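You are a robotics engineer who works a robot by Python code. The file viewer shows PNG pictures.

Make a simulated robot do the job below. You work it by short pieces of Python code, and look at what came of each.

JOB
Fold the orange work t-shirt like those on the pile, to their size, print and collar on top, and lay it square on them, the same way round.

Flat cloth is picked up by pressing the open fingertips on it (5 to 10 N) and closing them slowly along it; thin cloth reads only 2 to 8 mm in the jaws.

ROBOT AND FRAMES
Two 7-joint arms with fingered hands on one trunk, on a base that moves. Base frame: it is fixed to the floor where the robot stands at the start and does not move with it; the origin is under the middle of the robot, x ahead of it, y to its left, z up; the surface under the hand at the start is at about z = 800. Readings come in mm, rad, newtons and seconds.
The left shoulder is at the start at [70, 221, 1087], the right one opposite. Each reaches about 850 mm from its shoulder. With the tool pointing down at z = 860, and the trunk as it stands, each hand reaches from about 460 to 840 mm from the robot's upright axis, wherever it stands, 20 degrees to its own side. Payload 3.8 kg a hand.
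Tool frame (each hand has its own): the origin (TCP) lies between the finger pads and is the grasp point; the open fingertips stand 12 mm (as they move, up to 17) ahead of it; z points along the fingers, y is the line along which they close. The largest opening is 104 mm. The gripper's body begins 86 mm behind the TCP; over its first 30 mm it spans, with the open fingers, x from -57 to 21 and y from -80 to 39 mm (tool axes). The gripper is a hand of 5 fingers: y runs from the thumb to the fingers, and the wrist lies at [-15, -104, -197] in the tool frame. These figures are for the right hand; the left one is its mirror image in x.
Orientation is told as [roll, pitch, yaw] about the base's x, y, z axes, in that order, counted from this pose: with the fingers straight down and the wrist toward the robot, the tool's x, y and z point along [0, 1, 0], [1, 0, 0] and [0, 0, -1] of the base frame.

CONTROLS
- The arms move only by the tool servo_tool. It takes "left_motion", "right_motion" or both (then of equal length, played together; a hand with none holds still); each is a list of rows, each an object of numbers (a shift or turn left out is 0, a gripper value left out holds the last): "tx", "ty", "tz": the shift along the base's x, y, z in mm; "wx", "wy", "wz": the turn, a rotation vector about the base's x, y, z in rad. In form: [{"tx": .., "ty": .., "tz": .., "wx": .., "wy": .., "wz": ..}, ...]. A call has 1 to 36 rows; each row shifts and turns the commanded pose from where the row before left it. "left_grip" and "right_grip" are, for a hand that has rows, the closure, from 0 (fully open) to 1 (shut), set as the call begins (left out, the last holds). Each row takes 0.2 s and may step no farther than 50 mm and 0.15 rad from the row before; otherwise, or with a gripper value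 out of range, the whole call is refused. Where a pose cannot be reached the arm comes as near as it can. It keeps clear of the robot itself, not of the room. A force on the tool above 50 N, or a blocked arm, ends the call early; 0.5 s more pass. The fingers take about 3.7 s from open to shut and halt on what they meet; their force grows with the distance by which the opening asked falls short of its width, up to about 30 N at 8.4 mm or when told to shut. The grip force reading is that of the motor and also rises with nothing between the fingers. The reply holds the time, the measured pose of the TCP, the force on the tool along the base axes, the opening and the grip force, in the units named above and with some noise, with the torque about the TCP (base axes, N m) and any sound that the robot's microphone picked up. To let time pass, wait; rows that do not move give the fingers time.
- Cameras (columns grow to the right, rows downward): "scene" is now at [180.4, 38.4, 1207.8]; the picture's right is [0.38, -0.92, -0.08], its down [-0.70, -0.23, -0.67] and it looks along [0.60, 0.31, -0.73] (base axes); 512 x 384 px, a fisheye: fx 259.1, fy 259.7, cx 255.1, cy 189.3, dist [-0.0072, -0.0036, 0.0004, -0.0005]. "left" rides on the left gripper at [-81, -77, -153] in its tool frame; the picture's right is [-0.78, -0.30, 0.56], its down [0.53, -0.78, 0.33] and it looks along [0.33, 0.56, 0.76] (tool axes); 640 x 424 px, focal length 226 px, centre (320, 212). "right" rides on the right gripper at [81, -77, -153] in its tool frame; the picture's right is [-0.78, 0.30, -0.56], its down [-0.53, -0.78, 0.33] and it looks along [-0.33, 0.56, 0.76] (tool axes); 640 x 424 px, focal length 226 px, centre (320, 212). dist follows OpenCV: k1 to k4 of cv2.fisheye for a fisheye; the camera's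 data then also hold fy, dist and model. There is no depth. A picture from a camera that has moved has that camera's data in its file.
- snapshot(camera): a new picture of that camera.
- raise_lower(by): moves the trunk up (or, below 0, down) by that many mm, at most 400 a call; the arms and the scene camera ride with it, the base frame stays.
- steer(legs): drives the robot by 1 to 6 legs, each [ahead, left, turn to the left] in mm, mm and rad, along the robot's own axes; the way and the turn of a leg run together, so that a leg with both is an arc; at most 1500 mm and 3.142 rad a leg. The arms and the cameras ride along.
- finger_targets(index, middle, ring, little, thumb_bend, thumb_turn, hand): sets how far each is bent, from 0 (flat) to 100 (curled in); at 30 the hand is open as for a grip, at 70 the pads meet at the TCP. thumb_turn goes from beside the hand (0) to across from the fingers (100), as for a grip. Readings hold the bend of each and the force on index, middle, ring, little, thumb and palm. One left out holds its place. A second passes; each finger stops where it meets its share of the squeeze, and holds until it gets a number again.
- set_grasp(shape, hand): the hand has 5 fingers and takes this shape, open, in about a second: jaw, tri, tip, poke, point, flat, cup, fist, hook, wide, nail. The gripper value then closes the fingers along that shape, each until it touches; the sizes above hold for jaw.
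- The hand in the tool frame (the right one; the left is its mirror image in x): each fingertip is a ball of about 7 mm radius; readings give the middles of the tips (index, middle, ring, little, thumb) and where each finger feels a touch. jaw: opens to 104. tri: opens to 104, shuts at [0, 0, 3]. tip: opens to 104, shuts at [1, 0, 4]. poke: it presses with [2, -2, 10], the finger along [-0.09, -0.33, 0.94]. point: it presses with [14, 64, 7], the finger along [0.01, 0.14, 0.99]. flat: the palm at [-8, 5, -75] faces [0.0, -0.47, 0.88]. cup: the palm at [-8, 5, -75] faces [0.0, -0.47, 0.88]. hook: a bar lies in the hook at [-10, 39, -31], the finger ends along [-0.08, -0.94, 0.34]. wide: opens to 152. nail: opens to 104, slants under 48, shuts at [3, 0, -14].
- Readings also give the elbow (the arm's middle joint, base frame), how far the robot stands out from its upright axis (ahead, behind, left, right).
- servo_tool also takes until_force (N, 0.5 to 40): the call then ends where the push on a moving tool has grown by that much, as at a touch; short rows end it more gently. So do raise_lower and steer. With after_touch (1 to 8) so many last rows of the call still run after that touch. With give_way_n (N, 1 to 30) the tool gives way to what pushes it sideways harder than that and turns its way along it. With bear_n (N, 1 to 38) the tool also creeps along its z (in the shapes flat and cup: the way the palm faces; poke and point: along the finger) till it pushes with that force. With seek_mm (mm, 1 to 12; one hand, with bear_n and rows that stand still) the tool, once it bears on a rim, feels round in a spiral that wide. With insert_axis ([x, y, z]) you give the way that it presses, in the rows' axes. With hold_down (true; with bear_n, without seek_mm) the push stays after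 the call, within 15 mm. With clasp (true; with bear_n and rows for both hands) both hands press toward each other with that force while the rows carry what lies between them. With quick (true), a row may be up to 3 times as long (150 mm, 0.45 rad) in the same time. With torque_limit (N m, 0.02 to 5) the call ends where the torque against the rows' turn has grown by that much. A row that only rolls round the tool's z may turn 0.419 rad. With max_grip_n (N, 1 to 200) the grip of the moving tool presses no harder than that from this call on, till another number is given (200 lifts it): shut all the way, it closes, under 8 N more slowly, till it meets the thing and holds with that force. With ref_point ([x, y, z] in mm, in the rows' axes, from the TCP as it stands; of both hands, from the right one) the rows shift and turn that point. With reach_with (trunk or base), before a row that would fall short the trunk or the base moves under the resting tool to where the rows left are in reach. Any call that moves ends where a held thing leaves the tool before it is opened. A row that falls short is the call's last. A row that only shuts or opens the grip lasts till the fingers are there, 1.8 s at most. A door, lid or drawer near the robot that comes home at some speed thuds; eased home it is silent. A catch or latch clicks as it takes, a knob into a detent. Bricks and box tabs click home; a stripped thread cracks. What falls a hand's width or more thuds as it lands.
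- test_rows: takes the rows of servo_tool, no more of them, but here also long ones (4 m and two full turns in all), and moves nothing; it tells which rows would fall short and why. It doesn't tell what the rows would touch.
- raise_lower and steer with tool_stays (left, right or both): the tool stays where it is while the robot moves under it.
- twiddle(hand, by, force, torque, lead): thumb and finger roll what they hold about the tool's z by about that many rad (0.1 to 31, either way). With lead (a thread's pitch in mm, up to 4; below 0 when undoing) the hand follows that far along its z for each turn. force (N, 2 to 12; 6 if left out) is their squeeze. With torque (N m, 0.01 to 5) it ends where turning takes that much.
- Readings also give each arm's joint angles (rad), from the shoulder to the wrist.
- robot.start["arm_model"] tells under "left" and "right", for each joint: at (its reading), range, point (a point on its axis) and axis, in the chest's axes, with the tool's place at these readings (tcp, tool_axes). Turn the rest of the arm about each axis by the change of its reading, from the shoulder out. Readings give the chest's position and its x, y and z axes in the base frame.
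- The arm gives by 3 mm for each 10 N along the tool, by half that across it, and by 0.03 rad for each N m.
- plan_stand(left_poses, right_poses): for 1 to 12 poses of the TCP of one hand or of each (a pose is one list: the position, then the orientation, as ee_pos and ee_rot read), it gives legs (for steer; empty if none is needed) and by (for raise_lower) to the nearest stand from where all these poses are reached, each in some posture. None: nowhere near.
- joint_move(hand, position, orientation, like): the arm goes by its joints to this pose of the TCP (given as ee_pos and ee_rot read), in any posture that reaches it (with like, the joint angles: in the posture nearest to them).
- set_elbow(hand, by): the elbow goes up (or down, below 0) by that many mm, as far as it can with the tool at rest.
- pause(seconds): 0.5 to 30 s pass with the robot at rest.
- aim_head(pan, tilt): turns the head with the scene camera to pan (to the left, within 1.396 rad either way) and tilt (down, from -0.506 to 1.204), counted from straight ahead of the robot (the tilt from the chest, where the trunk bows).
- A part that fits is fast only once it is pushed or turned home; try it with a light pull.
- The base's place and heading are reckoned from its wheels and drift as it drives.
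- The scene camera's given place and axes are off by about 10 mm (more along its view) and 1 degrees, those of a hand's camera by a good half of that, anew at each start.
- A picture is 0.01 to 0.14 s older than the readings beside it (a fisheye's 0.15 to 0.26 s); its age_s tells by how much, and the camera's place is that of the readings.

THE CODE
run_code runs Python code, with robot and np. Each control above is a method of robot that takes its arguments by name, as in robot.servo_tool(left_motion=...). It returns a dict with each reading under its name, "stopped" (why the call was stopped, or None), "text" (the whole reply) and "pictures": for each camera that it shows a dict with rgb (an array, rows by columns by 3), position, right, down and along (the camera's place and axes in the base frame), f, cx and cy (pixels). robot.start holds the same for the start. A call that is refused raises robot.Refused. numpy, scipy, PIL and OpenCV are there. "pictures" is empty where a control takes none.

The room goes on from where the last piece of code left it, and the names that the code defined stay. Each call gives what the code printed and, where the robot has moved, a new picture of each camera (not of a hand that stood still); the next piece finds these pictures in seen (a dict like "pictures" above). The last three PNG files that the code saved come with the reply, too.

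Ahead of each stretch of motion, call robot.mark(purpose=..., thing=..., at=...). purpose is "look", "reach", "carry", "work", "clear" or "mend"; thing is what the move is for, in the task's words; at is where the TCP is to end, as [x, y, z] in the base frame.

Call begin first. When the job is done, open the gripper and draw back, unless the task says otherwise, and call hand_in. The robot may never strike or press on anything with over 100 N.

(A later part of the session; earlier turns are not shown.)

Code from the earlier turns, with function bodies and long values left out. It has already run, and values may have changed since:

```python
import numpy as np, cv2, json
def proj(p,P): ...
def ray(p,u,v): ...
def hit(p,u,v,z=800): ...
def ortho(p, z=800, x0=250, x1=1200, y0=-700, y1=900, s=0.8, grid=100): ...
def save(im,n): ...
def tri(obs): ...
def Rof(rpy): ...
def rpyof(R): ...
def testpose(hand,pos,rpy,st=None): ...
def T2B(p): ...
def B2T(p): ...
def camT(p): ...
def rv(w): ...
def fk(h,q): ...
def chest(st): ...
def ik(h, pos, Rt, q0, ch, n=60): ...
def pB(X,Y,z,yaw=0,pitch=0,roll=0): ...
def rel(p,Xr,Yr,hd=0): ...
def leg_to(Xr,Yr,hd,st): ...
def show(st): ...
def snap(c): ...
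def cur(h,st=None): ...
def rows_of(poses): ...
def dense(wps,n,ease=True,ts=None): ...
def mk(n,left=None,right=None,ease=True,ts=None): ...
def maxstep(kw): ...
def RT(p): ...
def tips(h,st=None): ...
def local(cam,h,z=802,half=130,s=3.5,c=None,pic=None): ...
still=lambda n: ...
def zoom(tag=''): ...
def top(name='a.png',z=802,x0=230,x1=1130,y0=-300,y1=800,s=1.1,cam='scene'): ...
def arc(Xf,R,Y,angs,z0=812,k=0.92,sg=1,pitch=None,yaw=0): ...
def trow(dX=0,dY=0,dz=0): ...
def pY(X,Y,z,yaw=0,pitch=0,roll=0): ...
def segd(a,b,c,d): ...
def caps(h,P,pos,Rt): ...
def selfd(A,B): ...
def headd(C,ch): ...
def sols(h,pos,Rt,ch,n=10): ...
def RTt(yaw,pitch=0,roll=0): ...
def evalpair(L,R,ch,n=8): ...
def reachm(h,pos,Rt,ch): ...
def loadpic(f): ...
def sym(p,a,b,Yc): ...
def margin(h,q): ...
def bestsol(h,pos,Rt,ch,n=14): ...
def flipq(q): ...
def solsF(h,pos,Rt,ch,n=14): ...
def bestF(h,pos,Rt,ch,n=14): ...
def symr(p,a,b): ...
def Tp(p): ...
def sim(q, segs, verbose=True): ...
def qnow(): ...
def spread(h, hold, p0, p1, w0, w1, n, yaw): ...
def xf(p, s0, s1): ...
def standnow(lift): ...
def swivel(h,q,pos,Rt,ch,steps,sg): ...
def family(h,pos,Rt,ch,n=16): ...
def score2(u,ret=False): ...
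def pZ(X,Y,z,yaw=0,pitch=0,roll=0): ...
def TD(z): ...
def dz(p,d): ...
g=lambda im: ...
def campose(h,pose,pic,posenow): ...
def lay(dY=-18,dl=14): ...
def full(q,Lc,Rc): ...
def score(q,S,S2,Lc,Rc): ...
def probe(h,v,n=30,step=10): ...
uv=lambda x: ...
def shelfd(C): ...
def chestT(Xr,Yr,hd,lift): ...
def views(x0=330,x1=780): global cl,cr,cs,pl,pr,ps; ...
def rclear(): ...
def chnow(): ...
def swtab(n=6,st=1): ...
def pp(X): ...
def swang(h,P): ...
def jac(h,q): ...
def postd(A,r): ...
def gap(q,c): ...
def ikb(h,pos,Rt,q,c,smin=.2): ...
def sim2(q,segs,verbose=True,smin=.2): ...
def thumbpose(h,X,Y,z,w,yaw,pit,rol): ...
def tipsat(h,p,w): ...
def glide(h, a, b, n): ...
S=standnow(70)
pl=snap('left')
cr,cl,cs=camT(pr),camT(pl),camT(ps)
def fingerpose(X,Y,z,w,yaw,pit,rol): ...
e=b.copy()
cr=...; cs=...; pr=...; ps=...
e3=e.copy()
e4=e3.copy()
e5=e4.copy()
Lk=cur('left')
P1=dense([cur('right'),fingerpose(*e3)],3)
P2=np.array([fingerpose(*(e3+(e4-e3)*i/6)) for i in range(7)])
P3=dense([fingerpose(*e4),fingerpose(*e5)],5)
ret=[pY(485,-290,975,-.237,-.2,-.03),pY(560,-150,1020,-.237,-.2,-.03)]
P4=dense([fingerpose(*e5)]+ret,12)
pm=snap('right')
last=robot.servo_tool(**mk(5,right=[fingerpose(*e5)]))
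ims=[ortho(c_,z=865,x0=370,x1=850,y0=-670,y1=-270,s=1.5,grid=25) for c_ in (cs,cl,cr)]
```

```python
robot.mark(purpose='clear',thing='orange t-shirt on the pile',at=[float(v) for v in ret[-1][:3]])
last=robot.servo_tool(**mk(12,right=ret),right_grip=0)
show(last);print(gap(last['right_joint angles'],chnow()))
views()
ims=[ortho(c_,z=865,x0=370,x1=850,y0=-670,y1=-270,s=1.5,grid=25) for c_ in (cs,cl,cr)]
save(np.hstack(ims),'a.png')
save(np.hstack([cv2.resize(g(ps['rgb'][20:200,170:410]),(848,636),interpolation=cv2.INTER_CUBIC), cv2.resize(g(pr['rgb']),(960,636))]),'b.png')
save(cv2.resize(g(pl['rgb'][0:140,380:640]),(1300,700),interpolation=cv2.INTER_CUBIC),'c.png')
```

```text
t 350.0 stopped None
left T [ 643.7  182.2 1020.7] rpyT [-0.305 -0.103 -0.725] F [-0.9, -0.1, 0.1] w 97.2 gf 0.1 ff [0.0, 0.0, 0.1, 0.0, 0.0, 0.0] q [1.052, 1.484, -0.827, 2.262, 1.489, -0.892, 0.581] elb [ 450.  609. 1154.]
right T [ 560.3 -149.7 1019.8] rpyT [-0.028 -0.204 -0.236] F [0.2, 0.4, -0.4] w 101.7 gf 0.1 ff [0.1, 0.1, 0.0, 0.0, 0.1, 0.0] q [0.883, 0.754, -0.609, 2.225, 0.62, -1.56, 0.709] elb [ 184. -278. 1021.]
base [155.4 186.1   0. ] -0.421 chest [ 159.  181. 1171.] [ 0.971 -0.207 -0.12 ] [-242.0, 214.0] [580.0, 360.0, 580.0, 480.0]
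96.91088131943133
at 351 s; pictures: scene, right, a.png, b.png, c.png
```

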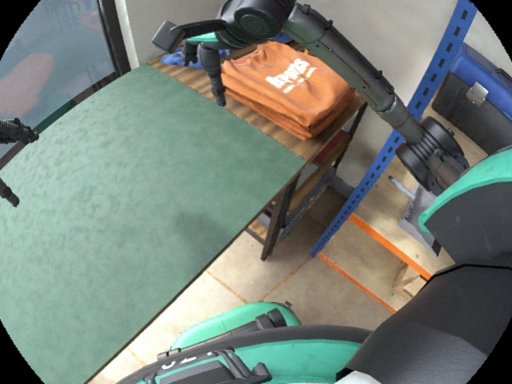

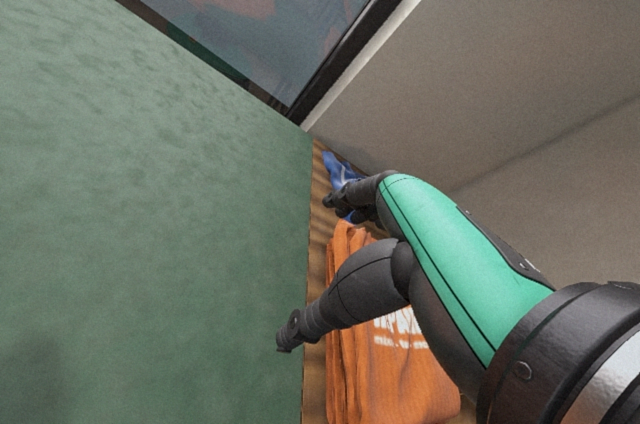

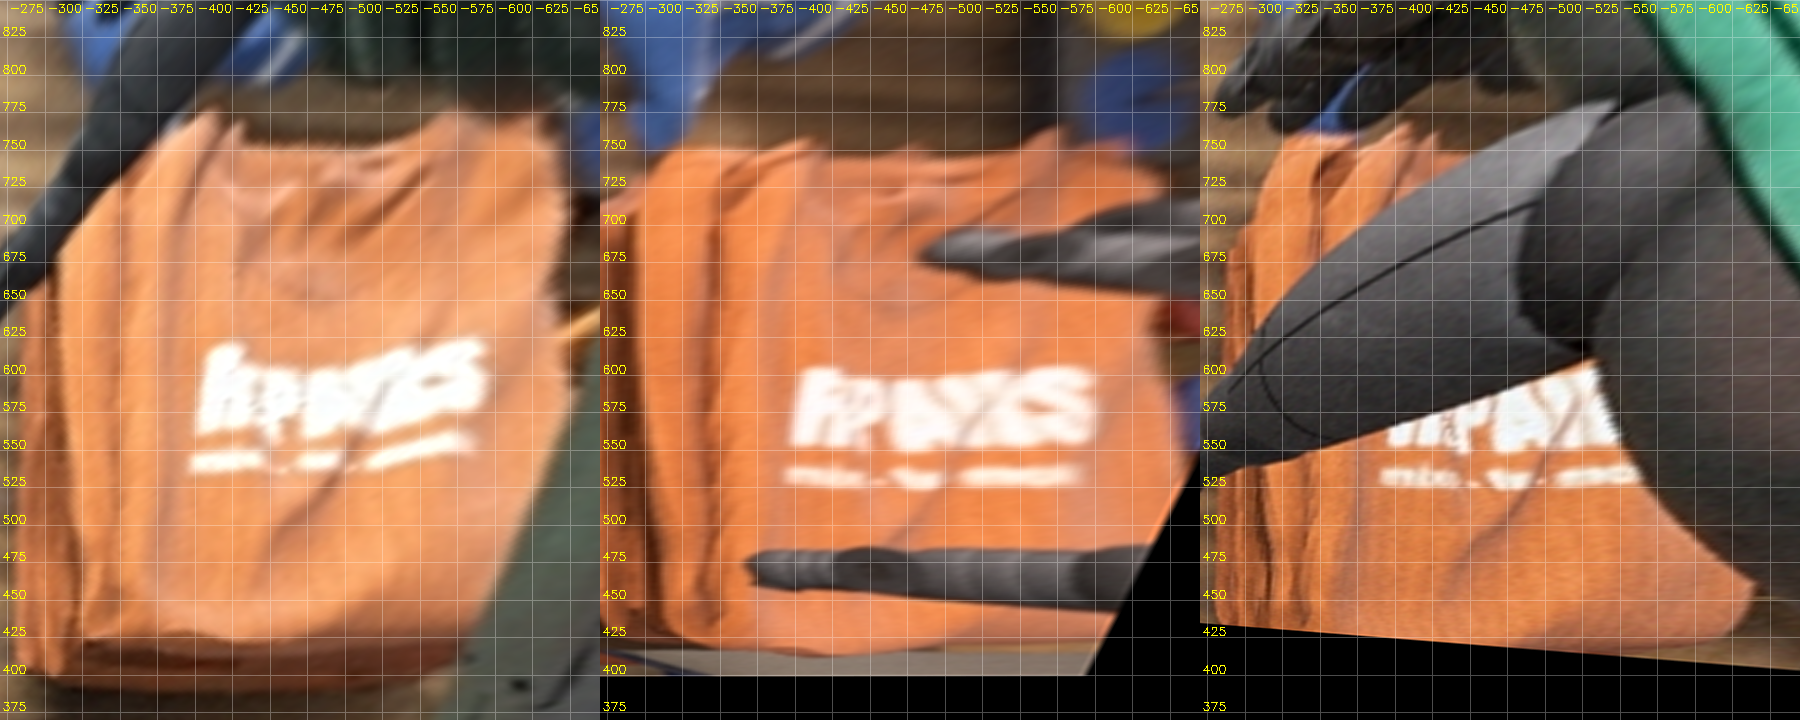

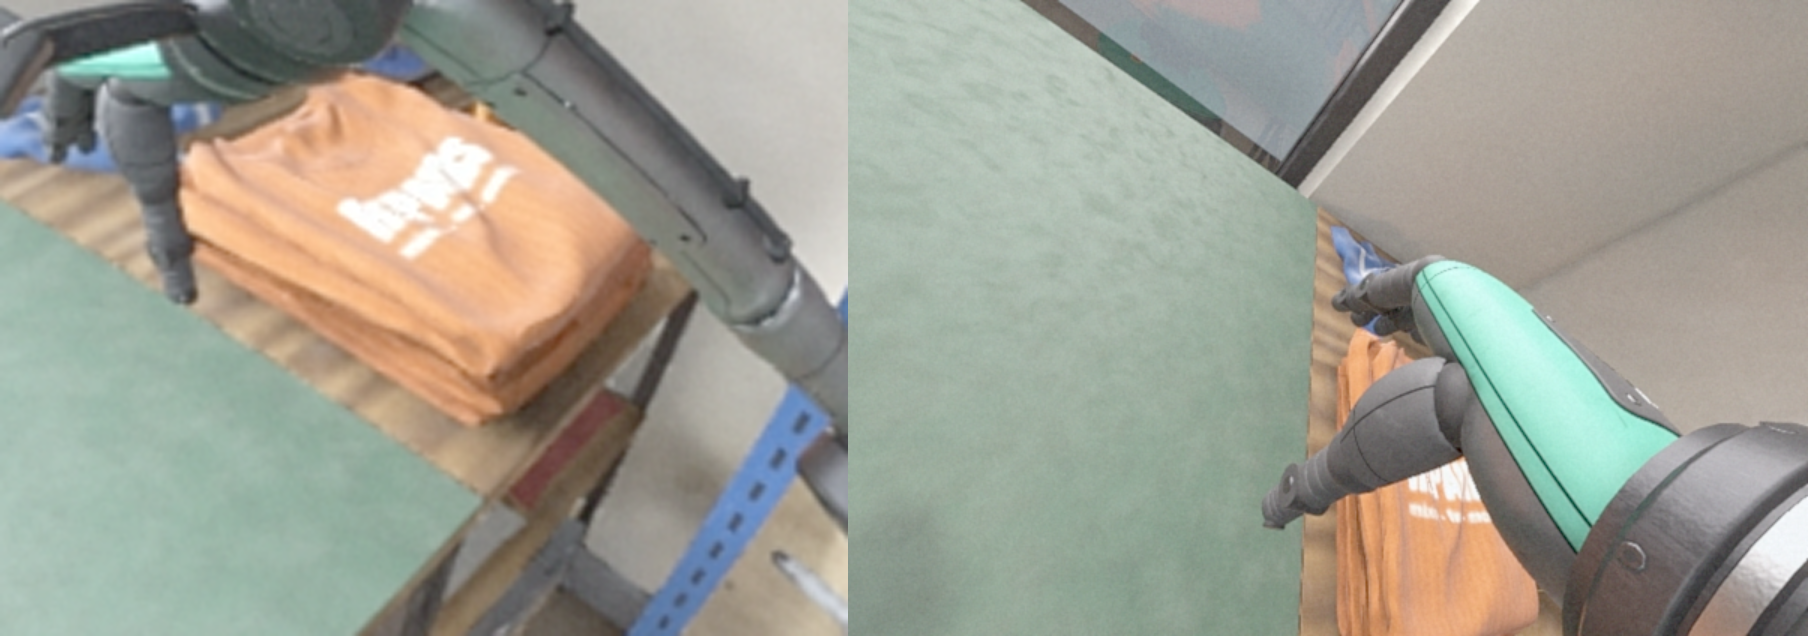

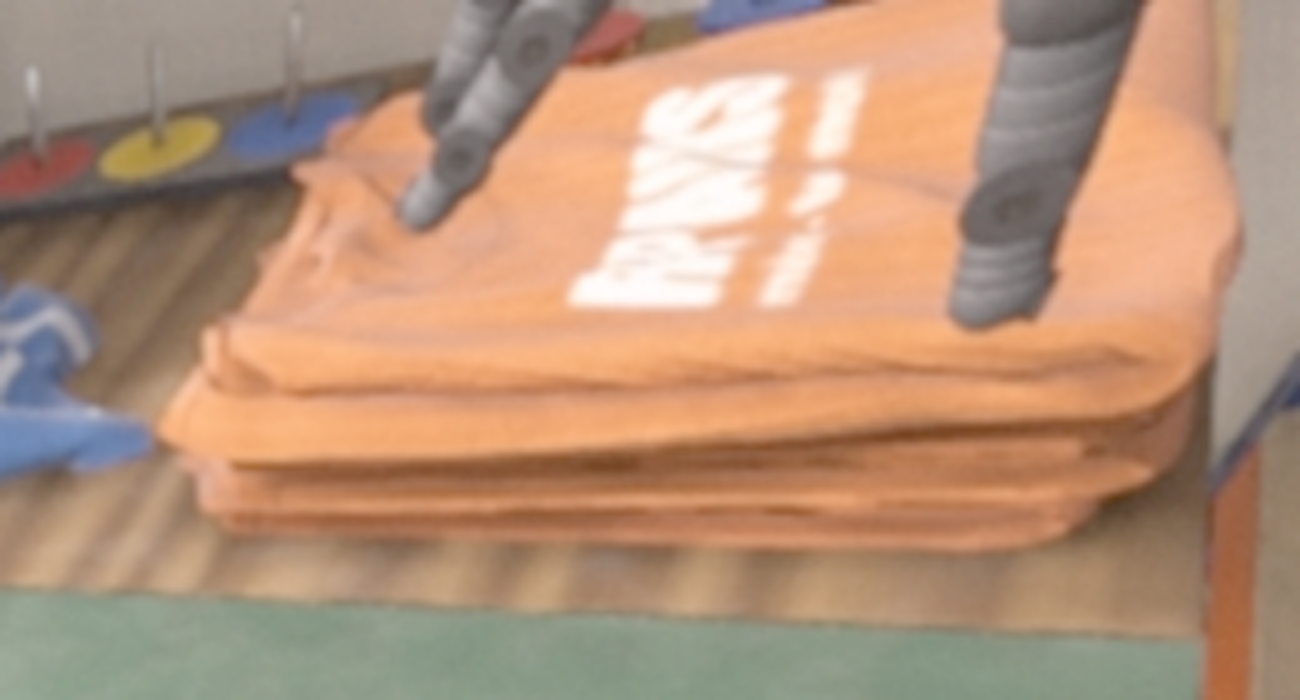

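```python
p0=camT(robot.start['pictures']['scene'])
ims=[ortho(c_,z=810,x0=350,x1=1050,y0=-850,y1=-230,s=1.0,grid=50) for c_ in (p0,camT(snap('scene')),camT(snap('left')))]
save(np.hstack(ims),'a.png')
cm=camT(pm)
print(cm['position'],cr['position'])
save(np.hstack([ortho(cm,z=850,x0=370,x1=850,y0=-670,y1=-270,s=2,grid=25),ortho(cr,z=850,x0=370,x1=850,y0=-670,y1=-270,s=2,grid=25)]),'b.png')
```

```text
[ 341.91777384 -263.48706977 1011.9       ] [ 477.48231965  -41.67486559 1151.5       ]
at 353 s; pictures: a.png, b.png
```

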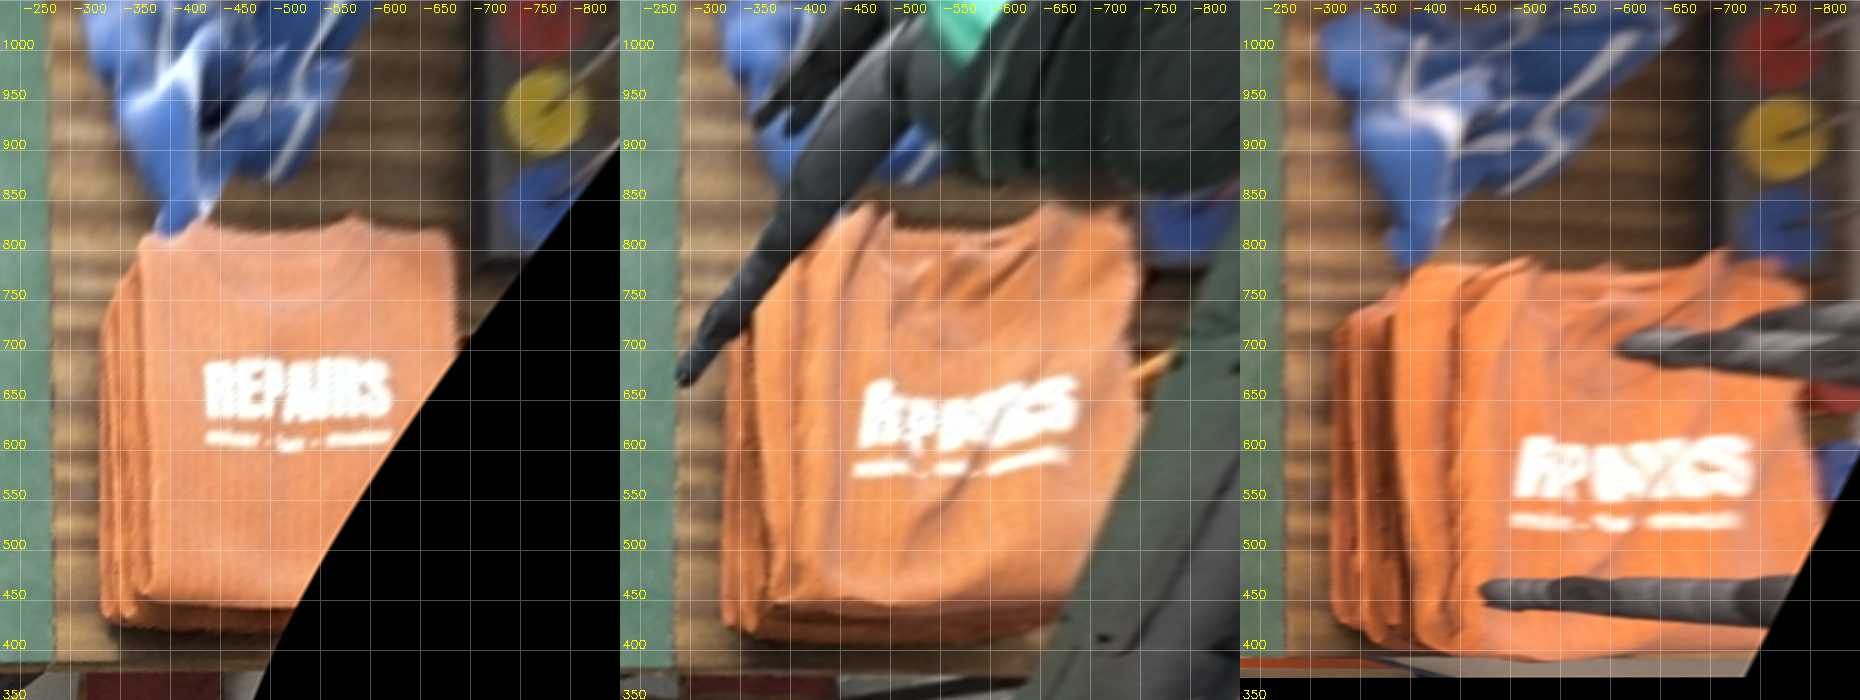

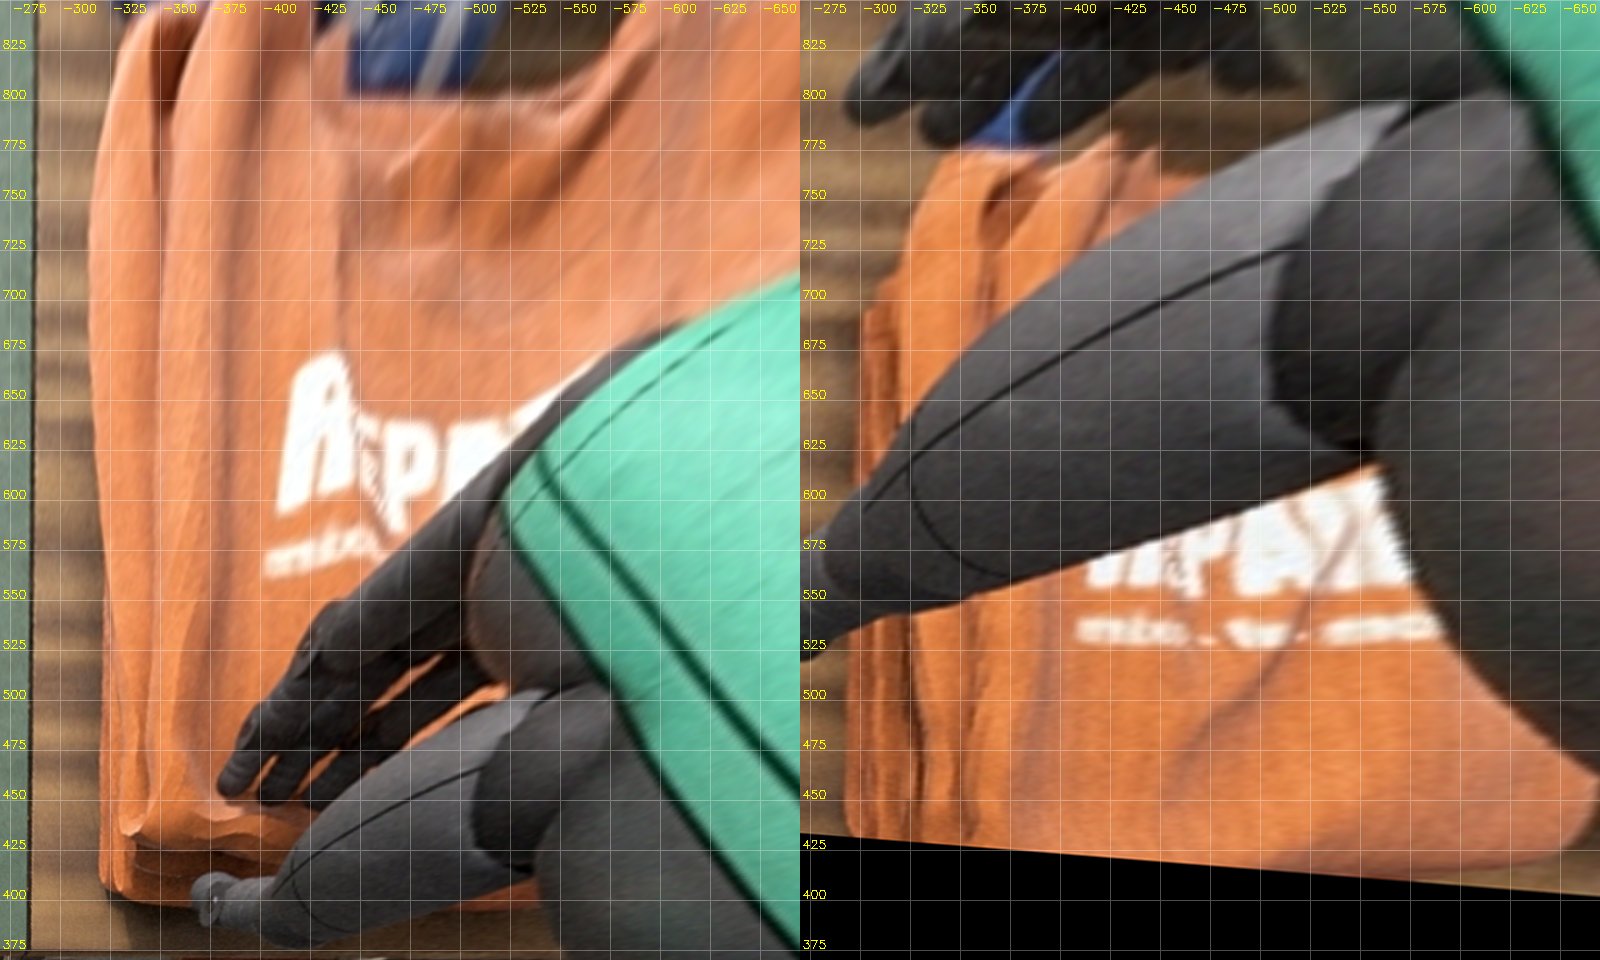

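Request:
hand_in()

```text
Handed in.
```

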